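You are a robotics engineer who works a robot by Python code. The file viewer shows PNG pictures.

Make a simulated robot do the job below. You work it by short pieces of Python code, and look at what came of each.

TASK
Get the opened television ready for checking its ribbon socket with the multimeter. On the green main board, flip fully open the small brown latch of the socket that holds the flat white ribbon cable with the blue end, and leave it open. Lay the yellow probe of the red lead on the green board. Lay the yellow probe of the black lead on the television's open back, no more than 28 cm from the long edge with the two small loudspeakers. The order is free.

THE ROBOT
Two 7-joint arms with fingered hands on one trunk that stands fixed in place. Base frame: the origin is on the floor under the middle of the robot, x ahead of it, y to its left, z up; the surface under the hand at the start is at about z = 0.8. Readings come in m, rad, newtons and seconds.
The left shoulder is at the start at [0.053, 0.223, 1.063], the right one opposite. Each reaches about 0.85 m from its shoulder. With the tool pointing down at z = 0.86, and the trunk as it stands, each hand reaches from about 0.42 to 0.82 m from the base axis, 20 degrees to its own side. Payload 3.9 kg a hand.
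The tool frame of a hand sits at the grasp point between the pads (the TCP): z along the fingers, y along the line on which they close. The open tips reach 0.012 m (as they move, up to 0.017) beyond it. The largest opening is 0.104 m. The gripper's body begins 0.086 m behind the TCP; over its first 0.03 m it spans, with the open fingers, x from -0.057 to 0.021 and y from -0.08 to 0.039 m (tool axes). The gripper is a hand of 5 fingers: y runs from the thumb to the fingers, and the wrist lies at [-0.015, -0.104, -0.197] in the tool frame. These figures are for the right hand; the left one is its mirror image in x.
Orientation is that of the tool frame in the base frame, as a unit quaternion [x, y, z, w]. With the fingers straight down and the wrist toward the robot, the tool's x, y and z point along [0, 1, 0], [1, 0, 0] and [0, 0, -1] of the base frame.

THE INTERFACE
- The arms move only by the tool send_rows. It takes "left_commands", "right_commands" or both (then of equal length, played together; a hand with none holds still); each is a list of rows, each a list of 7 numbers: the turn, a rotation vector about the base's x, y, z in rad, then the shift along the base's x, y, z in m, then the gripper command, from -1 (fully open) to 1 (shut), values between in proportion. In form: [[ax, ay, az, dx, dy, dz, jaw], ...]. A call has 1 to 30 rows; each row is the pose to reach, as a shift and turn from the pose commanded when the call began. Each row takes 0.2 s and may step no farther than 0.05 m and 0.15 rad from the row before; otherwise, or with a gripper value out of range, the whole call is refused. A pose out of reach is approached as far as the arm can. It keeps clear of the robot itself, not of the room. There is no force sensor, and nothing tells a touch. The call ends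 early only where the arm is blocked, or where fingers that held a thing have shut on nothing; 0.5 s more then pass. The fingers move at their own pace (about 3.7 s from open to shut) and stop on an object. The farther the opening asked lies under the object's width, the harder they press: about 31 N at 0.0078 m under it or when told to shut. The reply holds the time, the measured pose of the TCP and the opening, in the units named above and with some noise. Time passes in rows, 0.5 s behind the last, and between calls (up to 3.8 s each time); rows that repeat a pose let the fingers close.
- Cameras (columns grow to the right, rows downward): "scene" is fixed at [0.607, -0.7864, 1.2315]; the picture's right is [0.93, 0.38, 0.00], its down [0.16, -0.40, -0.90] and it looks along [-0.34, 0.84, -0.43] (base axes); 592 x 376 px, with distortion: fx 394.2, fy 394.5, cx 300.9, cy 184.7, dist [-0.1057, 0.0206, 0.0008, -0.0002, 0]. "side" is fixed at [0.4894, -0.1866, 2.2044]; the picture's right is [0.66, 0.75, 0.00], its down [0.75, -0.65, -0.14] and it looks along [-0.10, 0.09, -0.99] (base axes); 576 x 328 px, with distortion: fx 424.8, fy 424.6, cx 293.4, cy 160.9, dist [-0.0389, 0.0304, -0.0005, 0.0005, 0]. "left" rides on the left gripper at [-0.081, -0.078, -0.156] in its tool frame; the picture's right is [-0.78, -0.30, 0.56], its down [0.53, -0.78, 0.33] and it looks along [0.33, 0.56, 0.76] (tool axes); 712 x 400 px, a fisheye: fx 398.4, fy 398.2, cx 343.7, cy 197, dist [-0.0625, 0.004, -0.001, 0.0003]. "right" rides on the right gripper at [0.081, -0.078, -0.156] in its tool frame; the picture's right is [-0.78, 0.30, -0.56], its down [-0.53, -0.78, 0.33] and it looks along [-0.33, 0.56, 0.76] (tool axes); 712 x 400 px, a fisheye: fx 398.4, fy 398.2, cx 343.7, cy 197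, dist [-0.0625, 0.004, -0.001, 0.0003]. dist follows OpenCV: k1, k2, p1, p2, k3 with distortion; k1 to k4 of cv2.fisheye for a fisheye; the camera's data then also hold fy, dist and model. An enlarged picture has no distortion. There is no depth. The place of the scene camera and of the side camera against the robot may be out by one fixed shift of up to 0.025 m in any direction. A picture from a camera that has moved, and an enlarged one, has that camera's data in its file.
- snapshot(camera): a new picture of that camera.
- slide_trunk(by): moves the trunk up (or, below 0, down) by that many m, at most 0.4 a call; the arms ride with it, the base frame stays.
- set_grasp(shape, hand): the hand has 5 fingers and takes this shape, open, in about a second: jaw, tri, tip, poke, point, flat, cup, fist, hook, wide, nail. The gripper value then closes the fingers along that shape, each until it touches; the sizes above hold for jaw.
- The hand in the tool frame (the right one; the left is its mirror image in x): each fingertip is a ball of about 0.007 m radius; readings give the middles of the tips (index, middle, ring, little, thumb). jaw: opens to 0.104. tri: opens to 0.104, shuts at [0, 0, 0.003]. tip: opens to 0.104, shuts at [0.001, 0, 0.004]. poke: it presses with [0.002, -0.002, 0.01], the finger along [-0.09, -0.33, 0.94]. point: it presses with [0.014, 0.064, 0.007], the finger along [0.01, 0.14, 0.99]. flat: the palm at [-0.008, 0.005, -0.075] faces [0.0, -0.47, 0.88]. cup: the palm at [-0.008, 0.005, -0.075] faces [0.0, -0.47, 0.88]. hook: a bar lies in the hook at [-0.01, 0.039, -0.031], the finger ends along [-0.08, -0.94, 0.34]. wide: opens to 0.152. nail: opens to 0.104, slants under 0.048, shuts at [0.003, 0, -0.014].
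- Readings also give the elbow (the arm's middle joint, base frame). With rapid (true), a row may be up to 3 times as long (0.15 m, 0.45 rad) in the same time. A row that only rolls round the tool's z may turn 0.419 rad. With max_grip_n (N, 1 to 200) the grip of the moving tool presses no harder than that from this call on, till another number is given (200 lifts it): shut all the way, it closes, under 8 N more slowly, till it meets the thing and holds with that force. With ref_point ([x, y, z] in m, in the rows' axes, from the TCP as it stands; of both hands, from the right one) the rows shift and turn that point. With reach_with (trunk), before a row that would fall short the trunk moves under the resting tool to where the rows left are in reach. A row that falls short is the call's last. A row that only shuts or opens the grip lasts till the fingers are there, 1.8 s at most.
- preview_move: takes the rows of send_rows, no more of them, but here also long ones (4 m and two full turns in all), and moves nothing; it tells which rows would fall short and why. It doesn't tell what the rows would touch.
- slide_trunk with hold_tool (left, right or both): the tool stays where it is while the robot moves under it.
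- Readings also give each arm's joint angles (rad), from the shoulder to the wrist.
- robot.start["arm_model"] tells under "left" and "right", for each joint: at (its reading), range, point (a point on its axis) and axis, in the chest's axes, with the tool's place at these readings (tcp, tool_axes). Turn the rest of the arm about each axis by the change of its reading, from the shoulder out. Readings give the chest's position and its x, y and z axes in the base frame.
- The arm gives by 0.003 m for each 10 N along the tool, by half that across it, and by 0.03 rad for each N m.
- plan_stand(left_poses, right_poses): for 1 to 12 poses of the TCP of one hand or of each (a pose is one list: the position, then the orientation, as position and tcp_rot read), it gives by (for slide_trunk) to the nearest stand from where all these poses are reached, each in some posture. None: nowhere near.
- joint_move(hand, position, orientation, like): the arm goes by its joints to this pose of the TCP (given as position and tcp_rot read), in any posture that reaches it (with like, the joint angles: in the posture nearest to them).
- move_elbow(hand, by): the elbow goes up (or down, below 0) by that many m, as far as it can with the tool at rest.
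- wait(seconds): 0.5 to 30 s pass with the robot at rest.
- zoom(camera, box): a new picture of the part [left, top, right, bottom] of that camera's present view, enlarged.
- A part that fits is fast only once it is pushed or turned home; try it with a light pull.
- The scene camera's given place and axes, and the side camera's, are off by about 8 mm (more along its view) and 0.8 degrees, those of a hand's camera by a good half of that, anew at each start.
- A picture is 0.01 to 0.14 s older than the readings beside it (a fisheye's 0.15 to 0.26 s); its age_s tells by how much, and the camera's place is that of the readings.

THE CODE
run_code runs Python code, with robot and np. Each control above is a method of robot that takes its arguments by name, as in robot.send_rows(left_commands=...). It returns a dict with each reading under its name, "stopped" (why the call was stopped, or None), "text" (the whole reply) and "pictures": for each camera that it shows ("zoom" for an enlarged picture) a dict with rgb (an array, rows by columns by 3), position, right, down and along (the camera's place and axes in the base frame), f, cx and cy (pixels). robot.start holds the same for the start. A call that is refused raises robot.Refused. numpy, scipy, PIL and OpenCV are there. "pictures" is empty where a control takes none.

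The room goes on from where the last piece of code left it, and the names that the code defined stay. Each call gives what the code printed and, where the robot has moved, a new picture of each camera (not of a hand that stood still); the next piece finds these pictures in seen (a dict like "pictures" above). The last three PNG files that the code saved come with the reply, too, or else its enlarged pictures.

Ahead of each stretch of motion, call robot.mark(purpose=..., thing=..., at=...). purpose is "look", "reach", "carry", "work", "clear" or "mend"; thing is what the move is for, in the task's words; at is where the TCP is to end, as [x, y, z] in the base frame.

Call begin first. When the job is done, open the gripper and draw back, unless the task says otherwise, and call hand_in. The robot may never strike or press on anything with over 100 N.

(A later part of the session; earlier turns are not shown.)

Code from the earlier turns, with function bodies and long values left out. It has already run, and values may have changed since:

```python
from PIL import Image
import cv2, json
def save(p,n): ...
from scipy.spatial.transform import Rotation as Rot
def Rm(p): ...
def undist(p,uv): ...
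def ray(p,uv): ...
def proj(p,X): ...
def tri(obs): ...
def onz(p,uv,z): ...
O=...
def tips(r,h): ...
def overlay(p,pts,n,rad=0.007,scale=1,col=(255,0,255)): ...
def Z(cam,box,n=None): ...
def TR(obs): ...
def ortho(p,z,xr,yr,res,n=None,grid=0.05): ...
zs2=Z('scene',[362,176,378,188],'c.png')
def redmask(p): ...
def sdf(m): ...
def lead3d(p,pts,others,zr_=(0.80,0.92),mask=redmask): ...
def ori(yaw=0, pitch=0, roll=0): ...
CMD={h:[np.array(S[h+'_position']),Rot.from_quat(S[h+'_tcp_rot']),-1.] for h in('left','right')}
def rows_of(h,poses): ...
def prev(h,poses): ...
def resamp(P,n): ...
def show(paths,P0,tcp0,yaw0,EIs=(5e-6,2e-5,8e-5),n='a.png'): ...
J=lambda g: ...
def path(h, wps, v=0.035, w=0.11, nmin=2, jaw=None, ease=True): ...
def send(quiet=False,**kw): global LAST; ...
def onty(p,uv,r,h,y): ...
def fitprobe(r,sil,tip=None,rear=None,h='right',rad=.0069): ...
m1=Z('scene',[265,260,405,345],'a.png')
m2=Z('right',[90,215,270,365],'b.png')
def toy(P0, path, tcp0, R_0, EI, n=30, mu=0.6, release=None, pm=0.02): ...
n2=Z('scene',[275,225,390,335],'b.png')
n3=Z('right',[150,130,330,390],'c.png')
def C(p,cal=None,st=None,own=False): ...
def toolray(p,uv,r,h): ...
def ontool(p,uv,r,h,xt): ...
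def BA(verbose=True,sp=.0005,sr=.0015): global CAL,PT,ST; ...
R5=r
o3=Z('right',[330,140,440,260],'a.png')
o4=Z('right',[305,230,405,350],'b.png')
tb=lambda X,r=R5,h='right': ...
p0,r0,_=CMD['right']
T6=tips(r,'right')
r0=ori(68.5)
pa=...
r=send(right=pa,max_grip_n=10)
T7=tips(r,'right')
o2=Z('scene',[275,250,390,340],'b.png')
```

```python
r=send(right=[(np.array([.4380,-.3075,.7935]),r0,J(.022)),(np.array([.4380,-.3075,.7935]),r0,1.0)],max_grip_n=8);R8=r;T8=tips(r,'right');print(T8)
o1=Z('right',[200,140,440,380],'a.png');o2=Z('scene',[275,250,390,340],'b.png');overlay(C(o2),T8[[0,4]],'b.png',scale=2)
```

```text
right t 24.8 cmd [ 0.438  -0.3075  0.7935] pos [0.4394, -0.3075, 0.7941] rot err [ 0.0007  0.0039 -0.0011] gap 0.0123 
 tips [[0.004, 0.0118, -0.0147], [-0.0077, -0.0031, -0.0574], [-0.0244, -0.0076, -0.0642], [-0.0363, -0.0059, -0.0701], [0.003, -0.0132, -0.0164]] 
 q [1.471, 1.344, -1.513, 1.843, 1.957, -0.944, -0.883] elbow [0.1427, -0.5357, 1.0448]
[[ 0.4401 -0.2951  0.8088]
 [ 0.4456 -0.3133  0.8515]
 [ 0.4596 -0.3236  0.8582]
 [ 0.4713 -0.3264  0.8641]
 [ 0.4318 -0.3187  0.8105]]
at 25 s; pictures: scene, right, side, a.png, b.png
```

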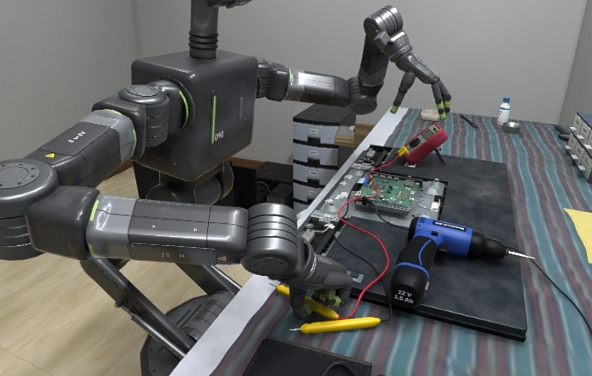

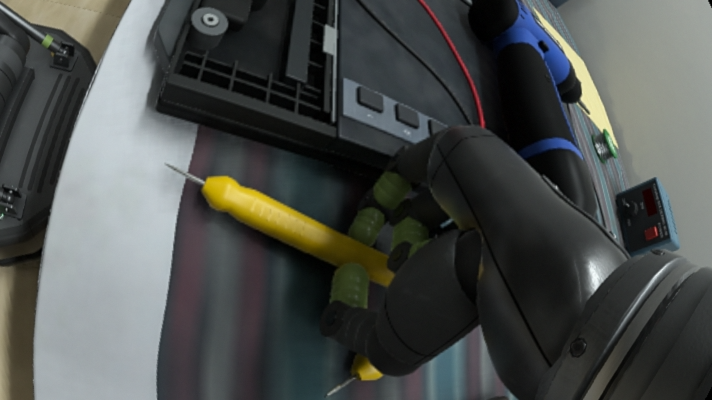

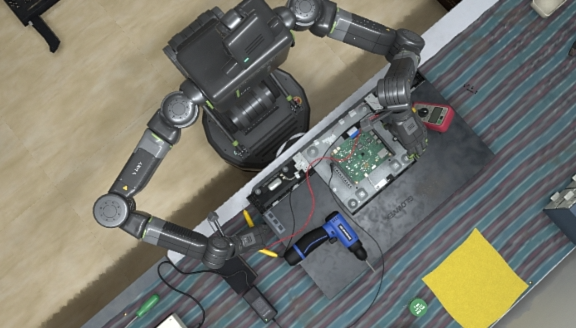

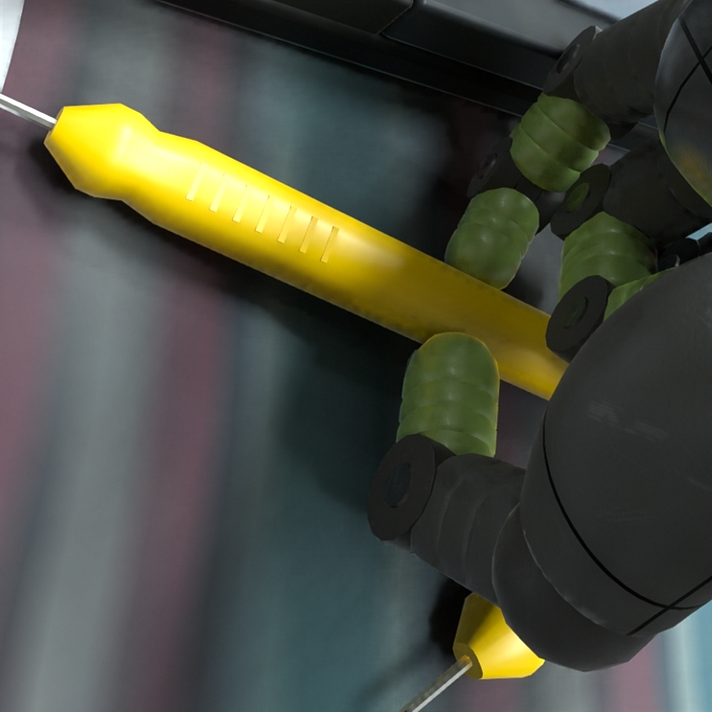

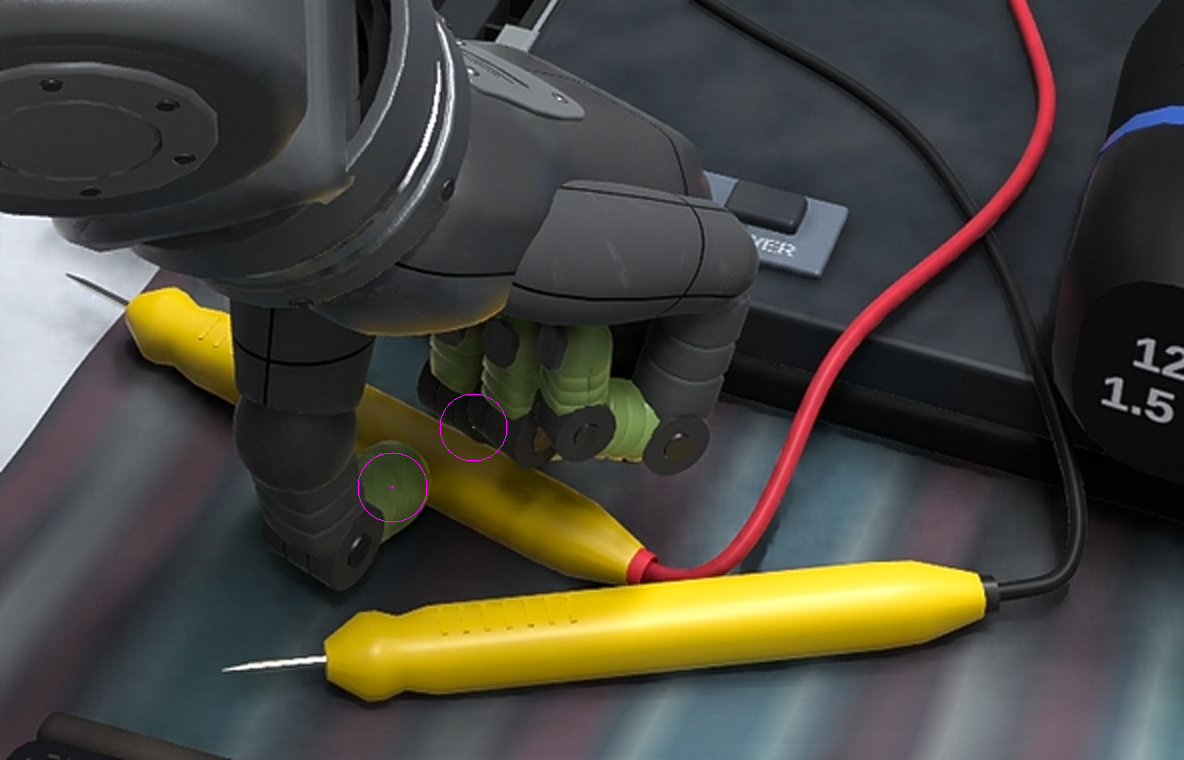

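```python
robot.mark(purpose='carry',thing='yellow probe of the red lead',at=[.502,.10,.826])
pa=path('right',[([.438,-.3075,.825],),([.444,-.300,.855],ori(62))],v=.008);print(len(pa))
r=send(right=pa);R9=r;T9=tips(r,'right')
o1=Z('right',[150,130,440,380],'a.png');o2=Z('scene',[265,225,390,325],'b.png');overlay(C(o2),T9[[0,4]],'b.png',scale=2)
```

```text
10
right t 27.2 cmd [ 0.444 -0.3    0.855] pos [0.4431, -0.2997, 0.8546] rot err [-0.001   0.0044  0.008 ] gap 0.0107 
 tips [[0.0031, 0.0116, -0.0136], [-0.0077, -0.003, -0.0586], [-0.026, -0.0033, -0.0656], [-0.0363, -0.0059, -0.0701], [0.0035, -0.012, -0.0157]] 
 q [1.567, 1.361, -1.433, 1.909, 1.909, -1.031, -0.646] elbow [0.1378, -0.541, 1.0566]
at 27 s; pictures: scene, right, side, a.png, b.png
```

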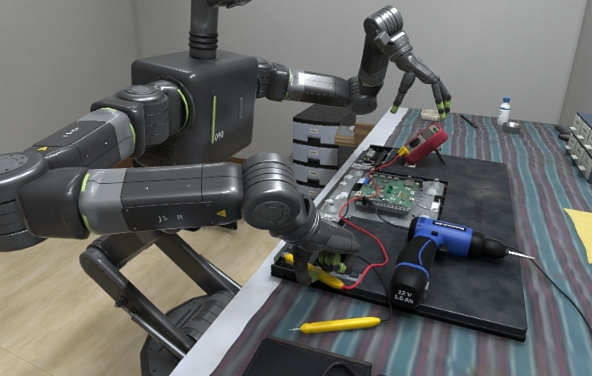

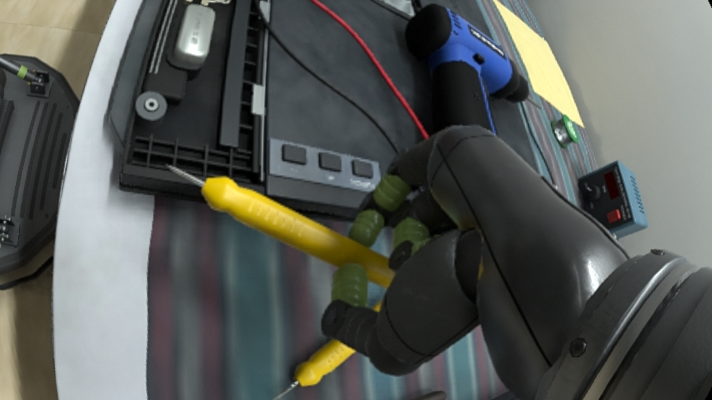

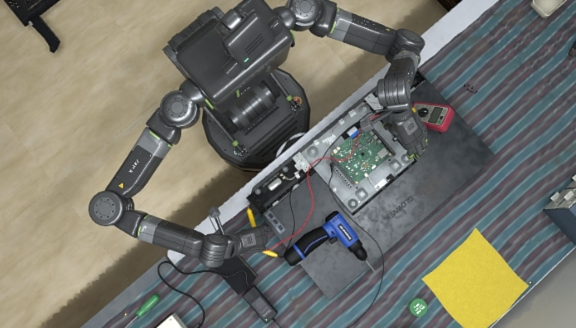

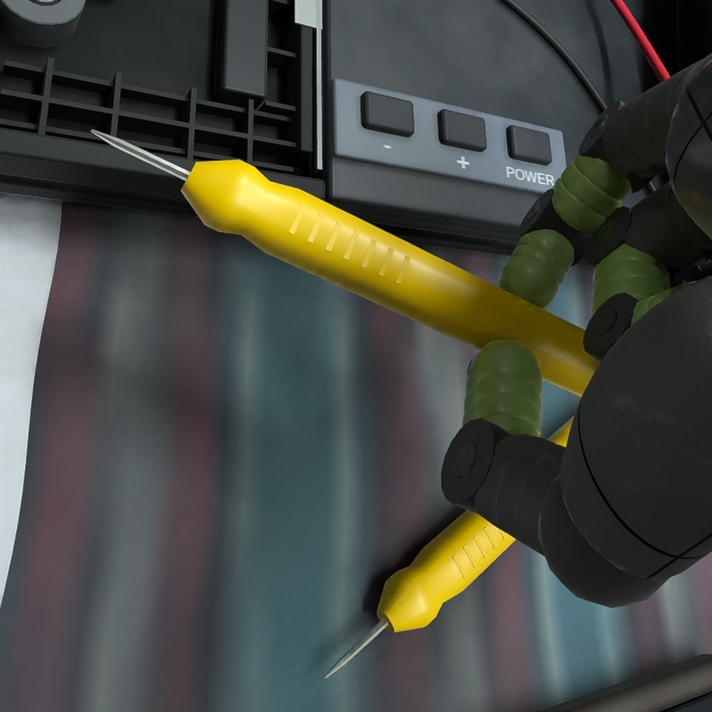

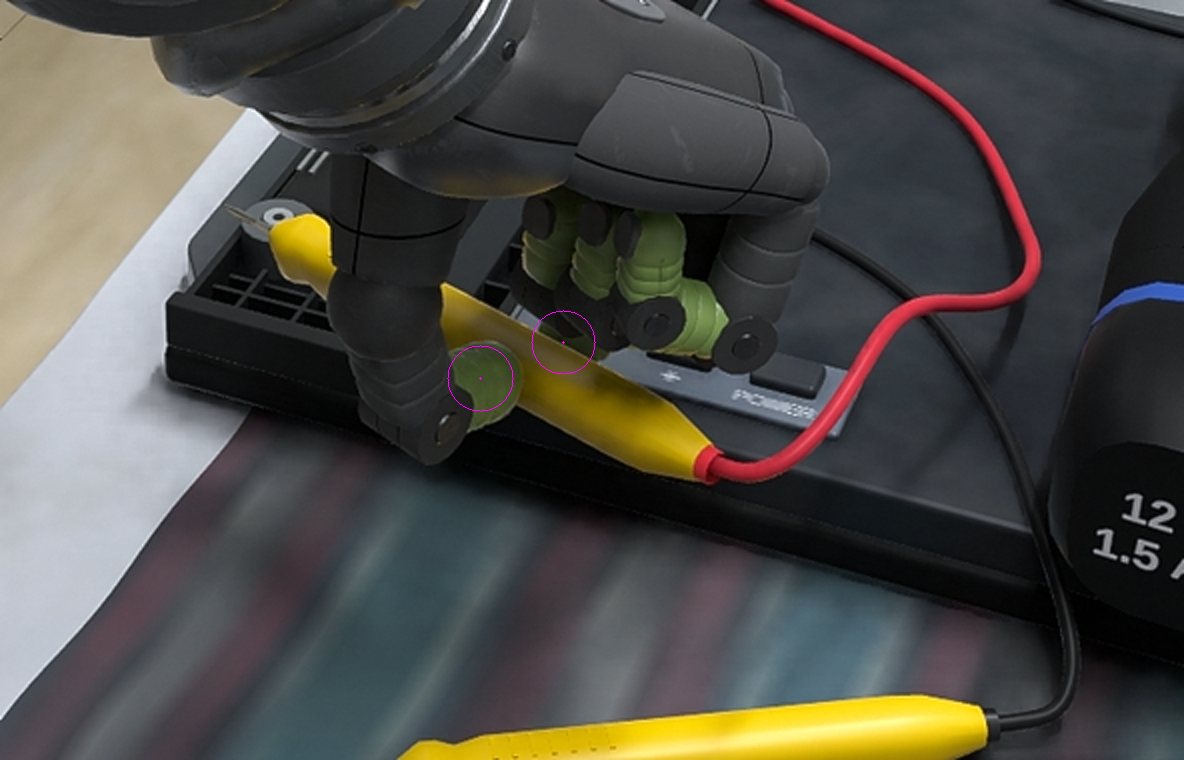

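```python
a,b=fitprobe(R9,[(o1,(320,196)),(o1,(470,274)),(o1,(290,260)),(o1,(450,334)),(o2,(275,213.5)),(o2,(305,228)),(o2,(290,180.5)),(o2,(320,196.5))],(o1,(90,130)),(o2,(355,233)))
u=(a-b)/np.linalg.norm(a-b);print('axis',u,'at pinch',b+u*(.003-b[0])/u[0])
pl=path('left',[([.516,.265,1.05],)],v=.012);prev('left',pl)
pa=path('right',[([.46,-.16,.865],ori(32)),([.492,.04,.862],ori(4)),([.496,.092,.848],ori(2))],v=.022,w=.07);print(len(pa),len(pl));prev('right',pa)
r=send(right=pa,left=pl);R10=r;T10=tips(r,'right')
o1=Z('right',[130,110,440,400],'a.png');o2=Z('scene',[345,140,450,225],'b.png');overlay(C(o2),T10[[0,4]],'b.png',scale=2)
```

```text
tip [ 0.0981 -0.0075 -0.0042] rear [-0.0452  0.0062 -0.0133] res [ 0.9  0.   0.1  0.4  0.8  0.3  0.3  0.1  0.3 -0.  -0.  -0.3  0.2  0.1  0. ]
axis [ 0.9935 -0.0948  0.0631] at pinch [ 0.003   0.0016 -0.0103]
every row is in reach
left fingertips at the last pose, as now bent (base frame): [[0.574, 0.259, 1.047], [0.575, 0.276, 1.046], [0.576, 0.293, 1.05], [0.573, 0.308, 1.069], [0.457, 0.265, 1.048]]
23 8
every row is in reach
right fingertips at the last pose, as now bent (base frame): [[0.508, 0.095, 0.862], [0.493, 0.083, 0.907], [0.493, 0.066, 0.914], [0.491, 0.054, 0.918], [0.484, 0.094, 0.864]]
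left t 32.9 cmd [0.516 0.265 1.05 ] pos [0.517, 0.2655, 1.0505] rot err [0. 0. 0.] gap 0.1038 
 tips [[-0.0056, 0.0577, 0.0027], [0.0111, 0.0592, 0.0041], [0.028, 0.0601, 0.0], [0.0433, 0.0568, -0.0188], [0.0002, -0.059, 0.0021]] 
 q [1.665, 0.902, -0.857, 1.871, 1.204, -1.803, 0.773] elbow [0.2667, 0.4724, 1.0656]
right t 32.9 cmd [0.496 0.092 0.848] pos [0.4955, 0.0918, 0.8478] rot err [-0.0028 -0.      0.0061] gap 0.0111 
 tips [[0.0031, 0.0116, -0.0136], [-0.0077, -0.003, -0.0586], [-0.026, -0.0033, -0.0656], [-0.0363, -0.0059, -0.0701], [0.0024, -0.0131, -0.0153]] 
 q [1.684, 0.086, -1.585, 1.693, 0.887, -1.56, 1.574] elbow [0.3817, -0.2328, 1.051]
at 33 s; pictures: scene, right, left, side, a.png, b.png
```

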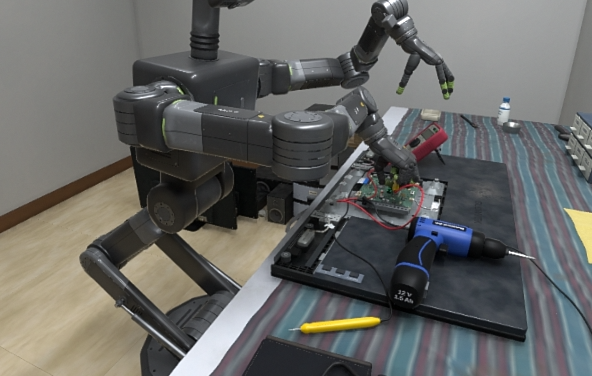

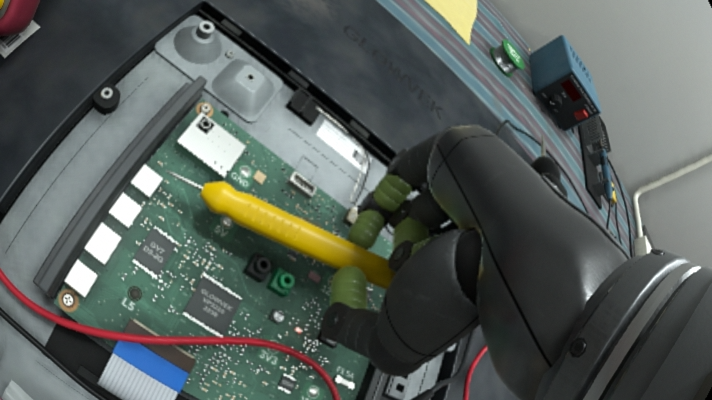

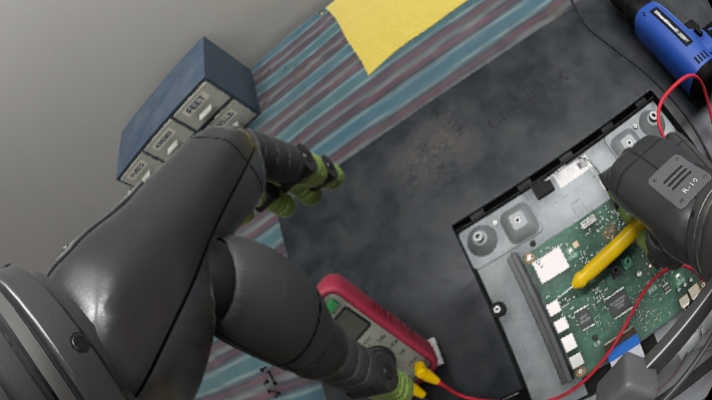

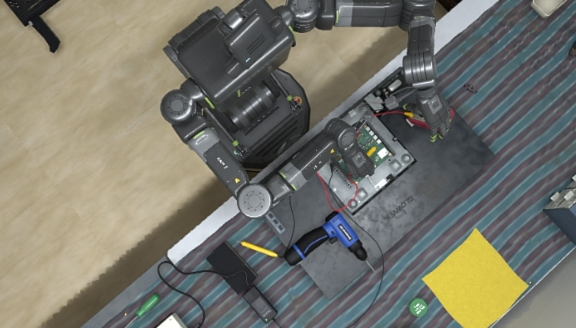

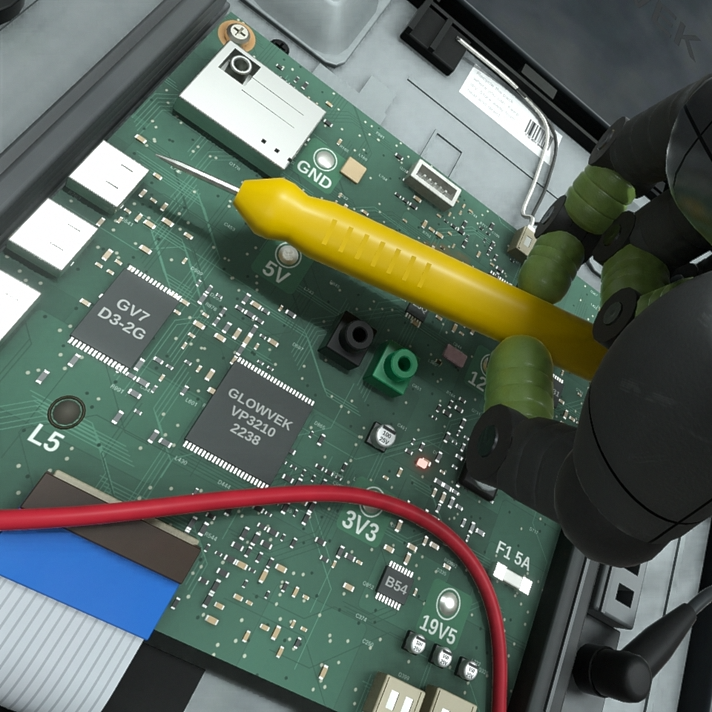

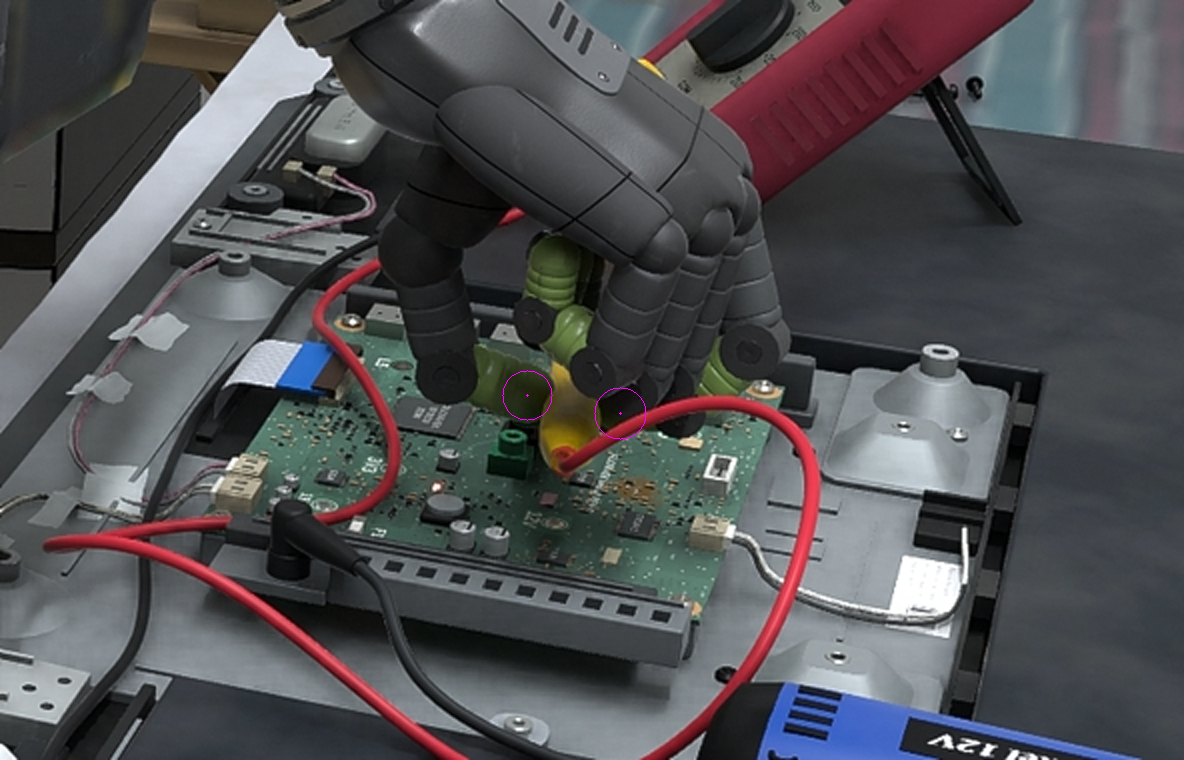

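```python
q1=o1;q1['stop']='r10';q2=o2
q3=Z('right',[100,305,210,400],'a.png');q3['stop']='r10'
q4=Z('left',[540,200,690,390],'b.png');q4['stop']='l10'
q5=Z('scene',[378,166,412,196],'c.png')
```

```text
at 33 s; pictures: a.png, b.png, c.png
```

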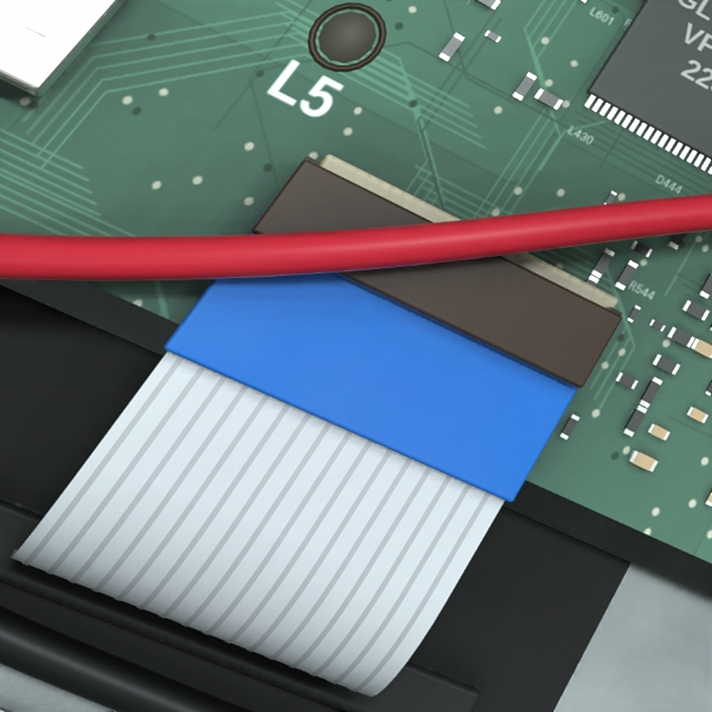

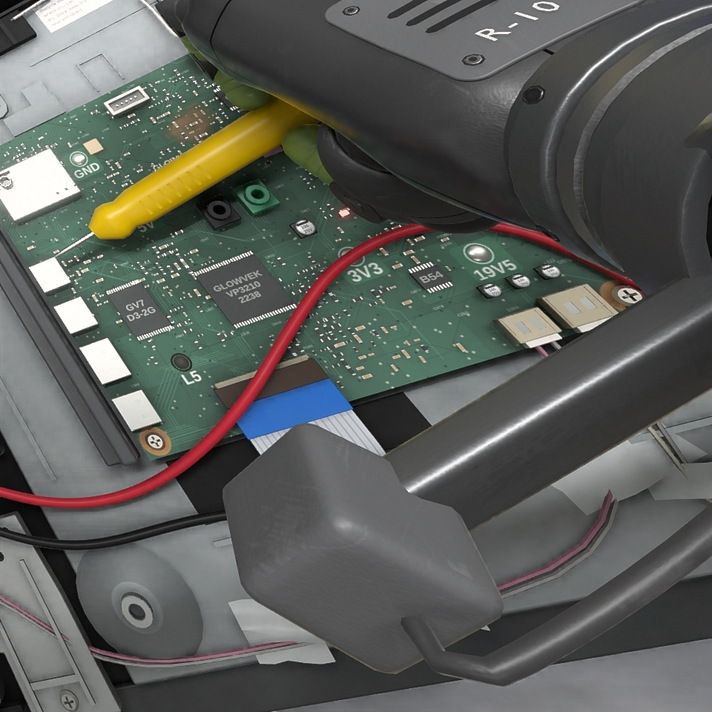

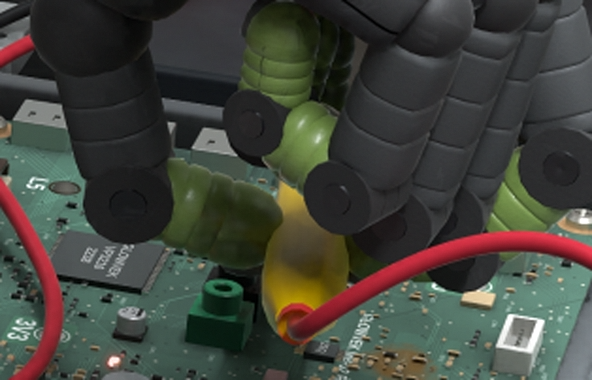

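```python
O['sFL']+=[(q1,(238,33))];O['L5']+=[(q3,(347,36)),(q4,(181,362))];O['jackG']+=[(q1,(402,362)),(q4,(256,193))]
O['nr']+=[(q3,(582,383)),(q4,(329,376))];O['fr']+=[(q3,(621,316))];O['fl']+=[(q3,(306,158))];O['nl']+=[(q3,(255,228))];O['bnr']+=[(q3,(513,499)),(q4,(352,408))]
O['sNL']+=[(q4,(154,440))];O['sNR']+=[(q4,(627,295))];O['b4']+=[(q4,(133,611))];O['tuner']+=[(q1,(174,104))]
O['ptip']=[(q1,(156,154)),(q4,(53,255))]
BA(['sFL','sFR','sNL','sNR','L5','nl','nr','fl','fr','bnr','bfr','jackG','tuner','ind','ptip','btip','bend'])
print(tb(a,R10),tb(b,R10),T10[[0,4]])
print('thIP',ontool(q5,(124,202),R10,'right',-.006),'rear',ontool(q5,(294,324),R10,'right',-.045))
```

```text
{'scene': array([ 0.0101, -0.0008,  0.0019,  0.0008, -0.0022, -0.003 ]), 'side': array([-0.0102, -0.0051, -0.0042,  0.0001, -0.0017,  0.0014]), 'left': array([-0.0045, -0.009 ,  0.0022, -0.0014, -0.0029,  0.0027]), 'right': array([ 0.0043,  0.0049, -0.0026, -0.0024,  0.0003, -0.0105]), 'shift': array([-0.0042,  0.014 ,  0.0207])} {'l0': array([-0.0006, -0.0006, -0.0004, -0.0003, -0.0003, -0.0003]), 'l10': array([ 0.    , -0.    ,  0.0005,  0.0002,  0.0003,  0.0003]), 'r0': array([ 0.0002,  0.0022, -0.0002,  0.0002, -0.    ,  0.0001]), 'r1': array([-0.0018, -0.    ,  0.0004, -0.0001,  0.0007,  0.0002]), 'r10': array([-0.001 ,  0.0001,  0.0013, -0.0001,  0.0001, -0.0002]), 'r3': array([ 0.0012, -0.0026, -0.0033, -0.0004,  0.0002,  0.0003]), 'r4': array([ 0.002 ,  0.001 ,  0.0007,  0.0006, -0.0016, -0.0006])} 121.99012726404
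sFL [0.5354 0.1964 0.8315] [0.0005, 0.0002, 0.0003, 0.0004, 0.0007]
sFR [0.5337 0.0514 0.8298] [0.0007, 0.0005, 0.0011, 0.0019]
sNL [0.4121 0.1986 0.8306] [0.0003, 0.0006, 0.0003]
sNR [0.4097 0.0533 0.831 ] [0.0004, 0.0008, 0.0004, 0.0009, 0.0004]
L5 [0.4332 0.1737 0.8305] [0.0002, 0.0003, 0.0003, 0.0006, 0.0002, 0.0003]
nl [0.4149 0.1701 0.8363] [0.0004, 0.0002, 0.0005, 0.0002]
nr [0.4145 0.1364 0.8366] [0.0004, 0.0002, 0.0007, 0.0003, 0.0002, 0.0004]
fl [0.4217 0.1701 0.8363] [0.0001, 0.0002, 0.0001]
fr [0.421  0.1363 0.8365] [0.0001, 0.0005, 0.0005, 0.0002]
bnr [0.4038 0.1366 0.8351] [0.0001, 0.0004, 0.0003, 0.0004, 0.0003, 0.0]
bfr [0.4184 0.1365 0.8348] [0.0004, 0.0004]
jackG [0.4766 0.1149 0.8407] [0.0009, 0.0005, 0.0005, 0.0006, 0.0004]
tuner [0.5052 0.197  0.8358] [0.001, 0.0005, 0.0003, 0.0014]
ind [0.466  0.0781 0.8352] [0.0003, 0.0002, 0.0005]
ptip [0.4846 0.1909 0.8477] [0.0002, 0.0002]
btip [ 0.4194 -0.3726  0.8089] [0.0003, 0.0008, 0.0001, 0.0011, 0.0001]
bend [ 0.5453 -0.3013  0.8093] [0.0007, 0.0007, 0.0007, 0.0006]
[0.484  0.1895 0.8518] [0.5035 0.0469 0.8613] [[0.507  0.0954 0.8614]
 [0.4823 0.0937 0.8631]]
thIP [-0.006  -0.0346 -0.0215] rear [-0.045   0.0022 -0.0197]
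at 33 s; pictures: none, as the robot has not moved
```

```python
robot.mark(purpose='carry',thing='yellow probe of the red lead',at=[.498,.097,.8255])
pa=path('right',[([.4985,.097,.8255],ori(0,0,4))],v=.005);print(len(pa))
pa+=[pa[-1],(pa[-1][0],pa[-1][1],J(.024))]
r=send(right=pa);R11=r;T11=tips(r,'right');print(T11[[0,4]])
o1=Z('right',[130,110,440,400],'a.png');o2=Z('scene',[355,160,440,220],'b.png')
```

```text
6
right t 35.8 cmd [0.4985 0.097  0.8255] pos [0.4986, 0.0958, 0.8274] rot err [-0.0076  0.0027  0.0029] gap 0.0239 
 tips [[0.0022, 0.0186, -0.0141], [-0.0081, -0.0038, -0.0492], [-0.0253, -0.0059, -0.0571], [-0.036, -0.0079, -0.0624], [0.0026, -0.0194, -0.0148]] 
 q [1.625, 0.103, -1.595, 1.695, 0.826, -1.513, 1.639] elbow [0.379, -0.2362, 1.033]
[[0.5172 0.0972 0.8416]
 [0.4792 0.0974 0.8424]]
at 36 s; pictures: scene, right, side, a.png, b.png
```

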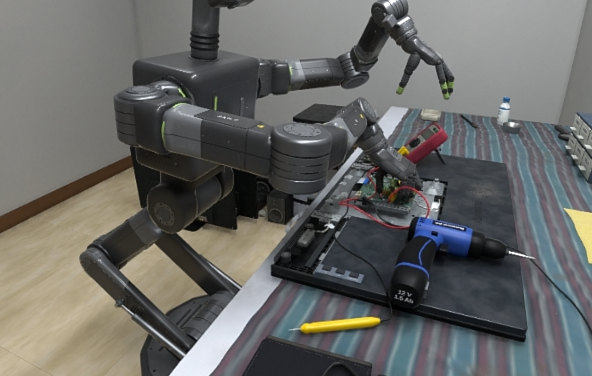

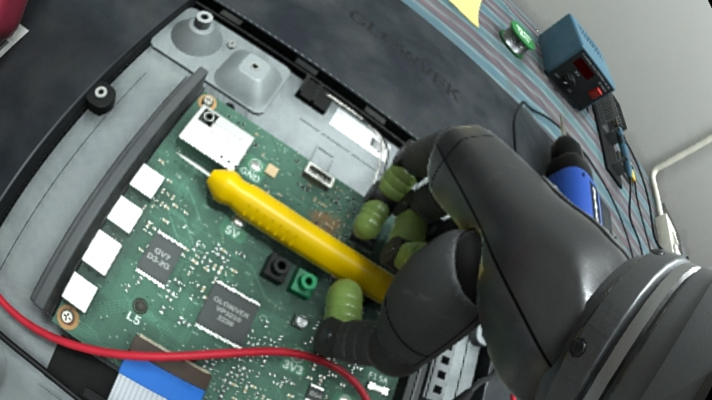

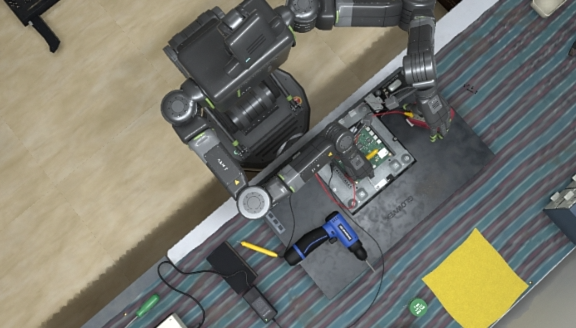

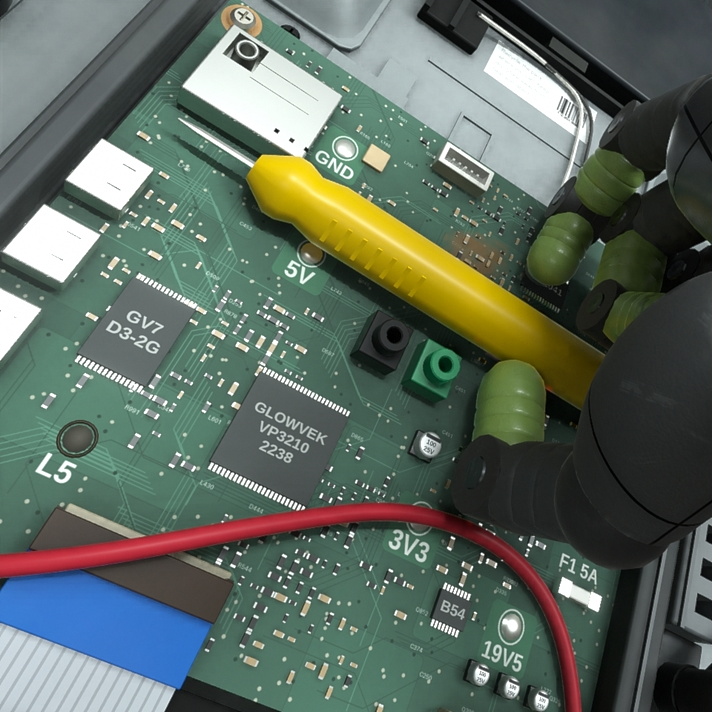

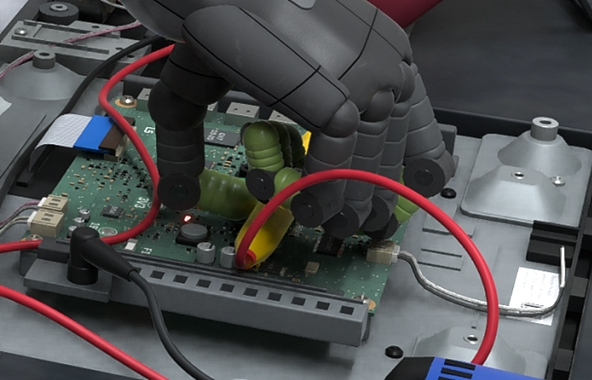

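```python
robot.mark(purpose='reach',thing='small brown latch of the ribbon socket',at=[.4224,.1414,.828])
pa=path('right',[([.497,.098,.852],ori(0,0,3)),([.445,.13,.858],ori(0,0,0)),([.4224,.1414,.845],),([.4224,.1414,.835],)],v=.012);print(len(pa));prev('right',pa)
r=send(right=pa);R12=r;T12=tips(r,'right');print(T12[[0,4]])
s1=Z('right',[270,220,390,340],'a.png');s2=Z('scene',[352,166,388,192],'b.png');s3=Z('right',[150,60,440,400],'c.png');s1['stop']=s3['stop']='r12'
```

```text
13
every row is in reach
right fingertips at the last pose, as now bent (base frame): [[0.441, 0.143, 0.849], [0.419, 0.133, 0.883], [0.417, 0.116, 0.892], [0.415, 0.105, 0.898], [0.402, 0.143, 0.85]]
right t 38.8 cmd [0.4224 0.1414 0.835 ] pos [0.4212, 0.1388, 0.8349] rot err [ 0.0014 -0.0014  0.0042] gap 0.0239 
 tips [[0.0022, 0.0186, -0.0141], [-0.0086, -0.0038, -0.047], [-0.0252, -0.007, -0.0566], [-0.036, -0.0081, -0.0618], [0.0026, -0.0194, -0.0148]] 
 q [1.662, -0.087, -1.614, 1.754, 0.876, -1.707, 1.805] elbow [0.3762, -0.1731, 1.0434]
[[0.4398 0.1411 0.849 ]
 [0.4018 0.1413 0.8497]]
at 39 s; pictures: scene, right, side, a.png, b.png, c.png
```

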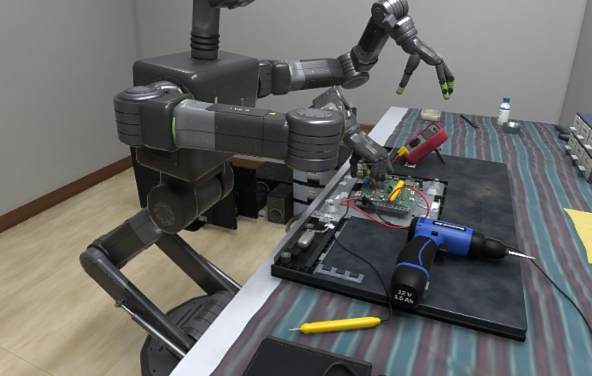

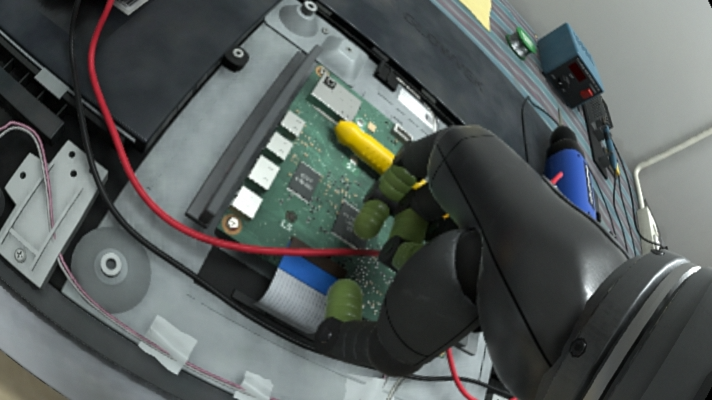

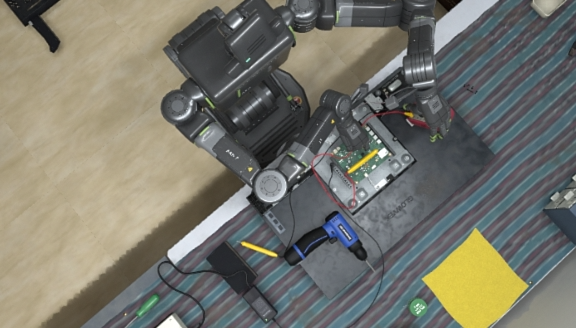

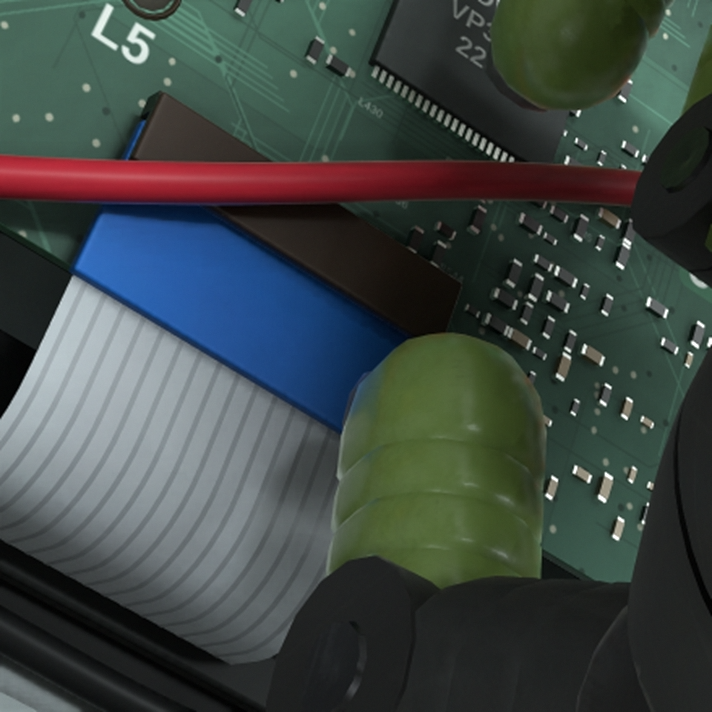

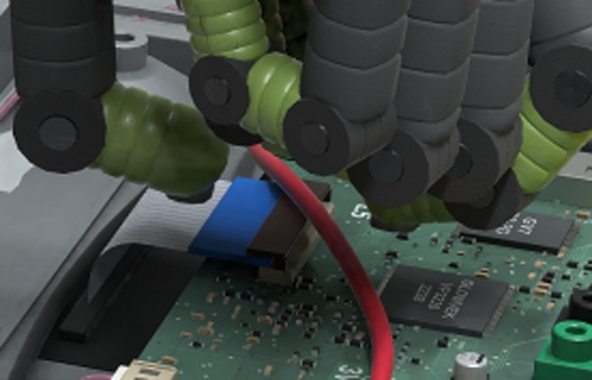

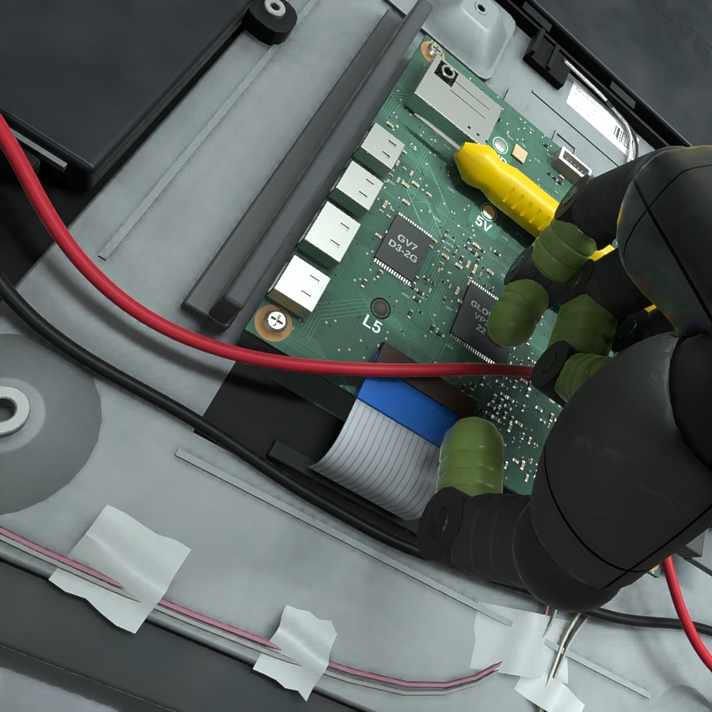

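```python
O['fl']+=[(s1,(160,91))];O['fr']+=[(s1,(461,282))];O['sNL']+=[(s3,(276,319))];O['L5']+=[(s3,(380,308))];O['sFL']+=[(s3,(433,48))]
O['bnl']=[(s1,(75,267)),(q3,(166,348)),(zs2,(236.6,133.2))]
BA(['nl','nr','fl','fr','bnr','bnl','L5'])
def side_grid(p,y,n,xr=(.375,.455),zr=(.826,.866),res=.00007,pts=()):
    q=C(p);xs=np.arange(*xr,res);zs_=np.arange(zr[1],zr[0],-res);X,Zz=np.meshgrid(xs,zs_)
    uv=proj(q,np.c_[X.ravel(),np.full(X.size,y),Zz.ravel()]).reshape(*X.shape,2).astype(np.float32)
    im=cv2.remap(p['rgb'].astype(np.uint8),uv[...,0],uv[...,1],cv2.INTER_CUBIC);im=(255*(im/255.)**.65).astype(np.uint8);ov=im.copy()
    px=lambda x,z:(int((x-xr[0])/res),int((zr[1]-z)/res))
    for x in np.arange(.38,xr[1],.005): cv2.line(ov,px(x,zr[0]),px(x,zr[1]),(255,255,0),1)
    for z in np.arange(.83,zr[1],.005): cv2.line(ov,px(xr[0],z),px(xr[1],z),(255,255,0),1)
    im=cv2.addWeighted(im,.8,ov,.2,0)
    for x in np.arange(.38,xr[1],.01): cv2.putText(im,'%.3f'%x,(px(x,0)[0],12),0,.4,(255,255,0),1)
    for z in np.arange(.83,zr[1],.005): cv2.putText(im,'%.3f'%z,(2,px(0,z)[1]),0,.4,(255,255,0),1)
    for P in pts: cv2.circle(im,px(P[0],P[2]),int(.007/res),(255,0,255),1);cv2.circle(im,px(P[0],P[2]),2,(255,0,255),-1)
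    Image.fromarray(im).save(n)
side_grid(s2,T12[4][1],'a.png',pts=T12[[0,4]])
im=overlay(C(s1,own=True),T12[[0,4]],None);Image.fromarray((255*(im/255.)**.65).astype(np.uint8)).save('b.png')
s4=Z('left',[590,300,670,380],'c.png')
```

```text
{'scene': array([ 0.0101, -0.0005,  0.002 ,  0.0009, -0.0021, -0.003 ]), 'side': array([-0.0103, -0.0046, -0.0039, -0.    , -0.0018,  0.0011]), 'left': array([-0.0038, -0.0096,  0.0025, -0.0013, -0.0027,  0.0027]), 'right': array([ 0.0045,  0.0057, -0.0022, -0.0026,  0.0004, -0.0106]), 'shift': array([-0.0044,  0.0138,  0.0209])} {'l0': array([-0.0006, -0.0007, -0.0003, -0.0003, -0.0003, -0.0004]), 'l10': array([ 0.    , -0.    ,  0.0004,  0.0002,  0.0004,  0.0004]), 'r0': array([ 0.0002,  0.0017, -0.0002,  0.0001, -0.0001,  0.    ]), 'r1': array([-0.0017, -0.0001,  0.0004, -0.0001,  0.0006,  0.0002]), 'r10': array([-0.0006, -0.0003,  0.001 , -0.0003, -0.0001,  0.    ]), 'r12': array([-0.0005,  0.001 ,  0.0003,  0.0004,  0.0002, -0.0002]), 'r3': array([ 0.0011, -0.0029, -0.0033, -0.0005,  0.0002,  0.0003]), 'r4': array([ 0.002 ,  0.0009,  0.0006,  0.0005, -0.0016, -0.0006])} 128.3910855685602
nl [0.415  0.1704 0.8362] [0.0004, 0.0001, 0.0005, 0.0002]
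nr [0.4146 0.1367 0.8364] [0.0004, 0.0002, 0.0007, 0.0003, 0.0002, 0.0004]
fl [0.4218 0.1704 0.8358] [0.0001, 0.0003, 0.0001, 0.0003]
fr [0.4211 0.1367 0.8362] [0.0001, 0.0005, 0.0005, 0.0002, 0.0001]
bnr [0.4039 0.1369 0.835 ] [0.0001, 0.0004, 0.0003, 0.0004, 0.0003, 0.0]
bnl [0.4044 0.1706 0.8348] [0.0, 0.0003, 0.0003]
L5 [0.4333 0.1739 0.8303] [0.0002, 0.0003, 0.0002, 0.0007, 0.0001, 0.0003, 0.0004]
at 39 s; pictures: a.png, b.png, c.png
```

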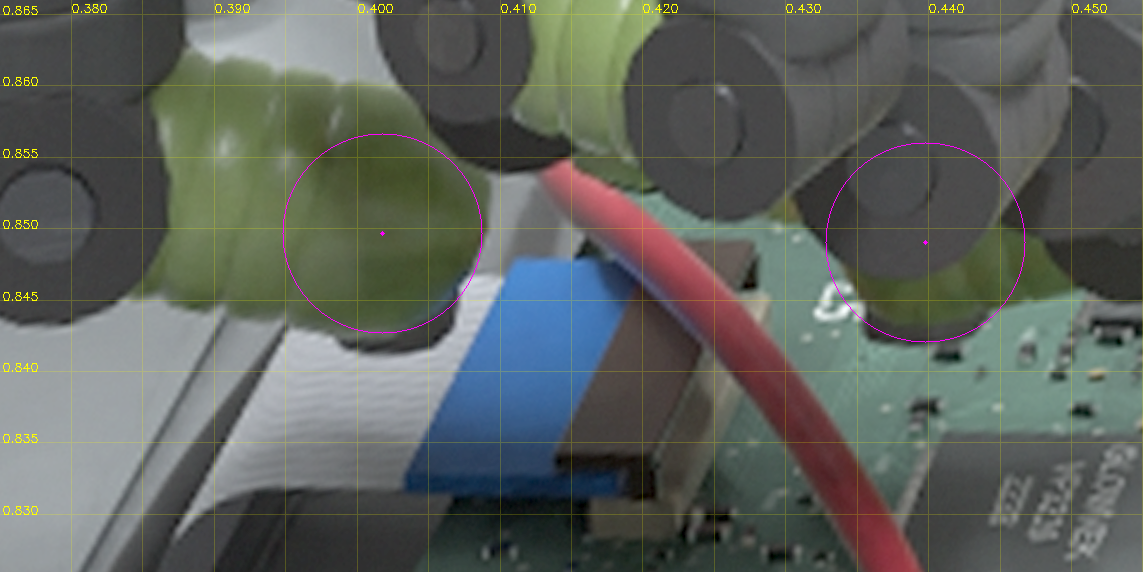

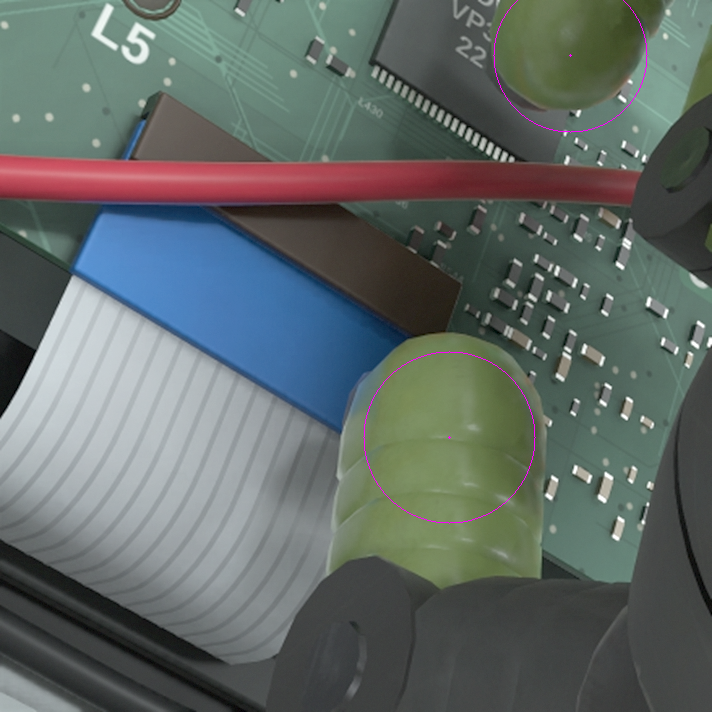

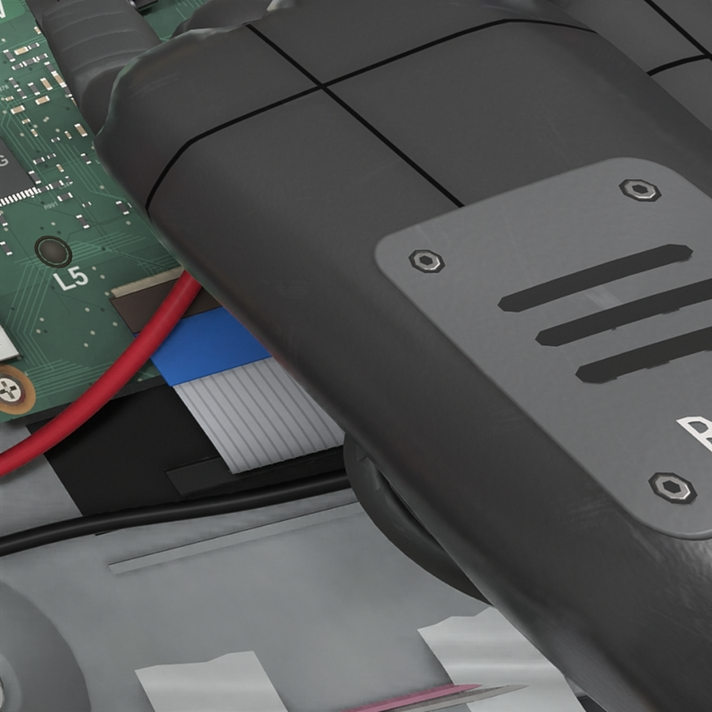

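```python
def look(r):
    T=tips(r,'right');print('tips',T[[0,4]])
    s1=Z('right',[260,210,400,340]);s2=Z('scene',[352,166,388,192])
    side_grid(s2,T[4][1],'a.png',pts=T[[0,4]],zr=(.822,.858))
    Image.fromarray((255*(s1['rgb']/255.)**.7).astype(np.uint8)).save('b.png');return s1,s2
robot.mark(purpose='reach',thing='small brown latch of the ribbon socket',at=[.4262,.145,.8255])
pa=path('right',[([.4255,.145,.830],),([.4262,.145,.8255],)],v=.0028);print(len(pa))
r=send(right=pa);s1,s2=look(r)
```

```text
5
right t 40.1 cmd [0.4262 0.145  0.8255] pos [0.4266, 0.1435, 0.8273] rot err [ 0.0014 -0.0014  0.0057] gap 0.0241 
 tips [[0.0022, 0.0186, -0.0141], [-0.0086, -0.0038, -0.047], [-0.0252, -0.007, -0.0566], [-0.036, -0.0081, -0.0618], [0.0026, -0.0194, -0.0148]] 
 q [1.648, -0.096, -1.627, 1.721, 0.86, -1.684, 1.794] elbow [0.3753, -0.1725, 1.0406]
tips [[0.4452 0.1458 0.8414]
 [0.4072 0.146  0.8421]]
at 40 s; pictures: scene, right, side, a.png, b.png
```

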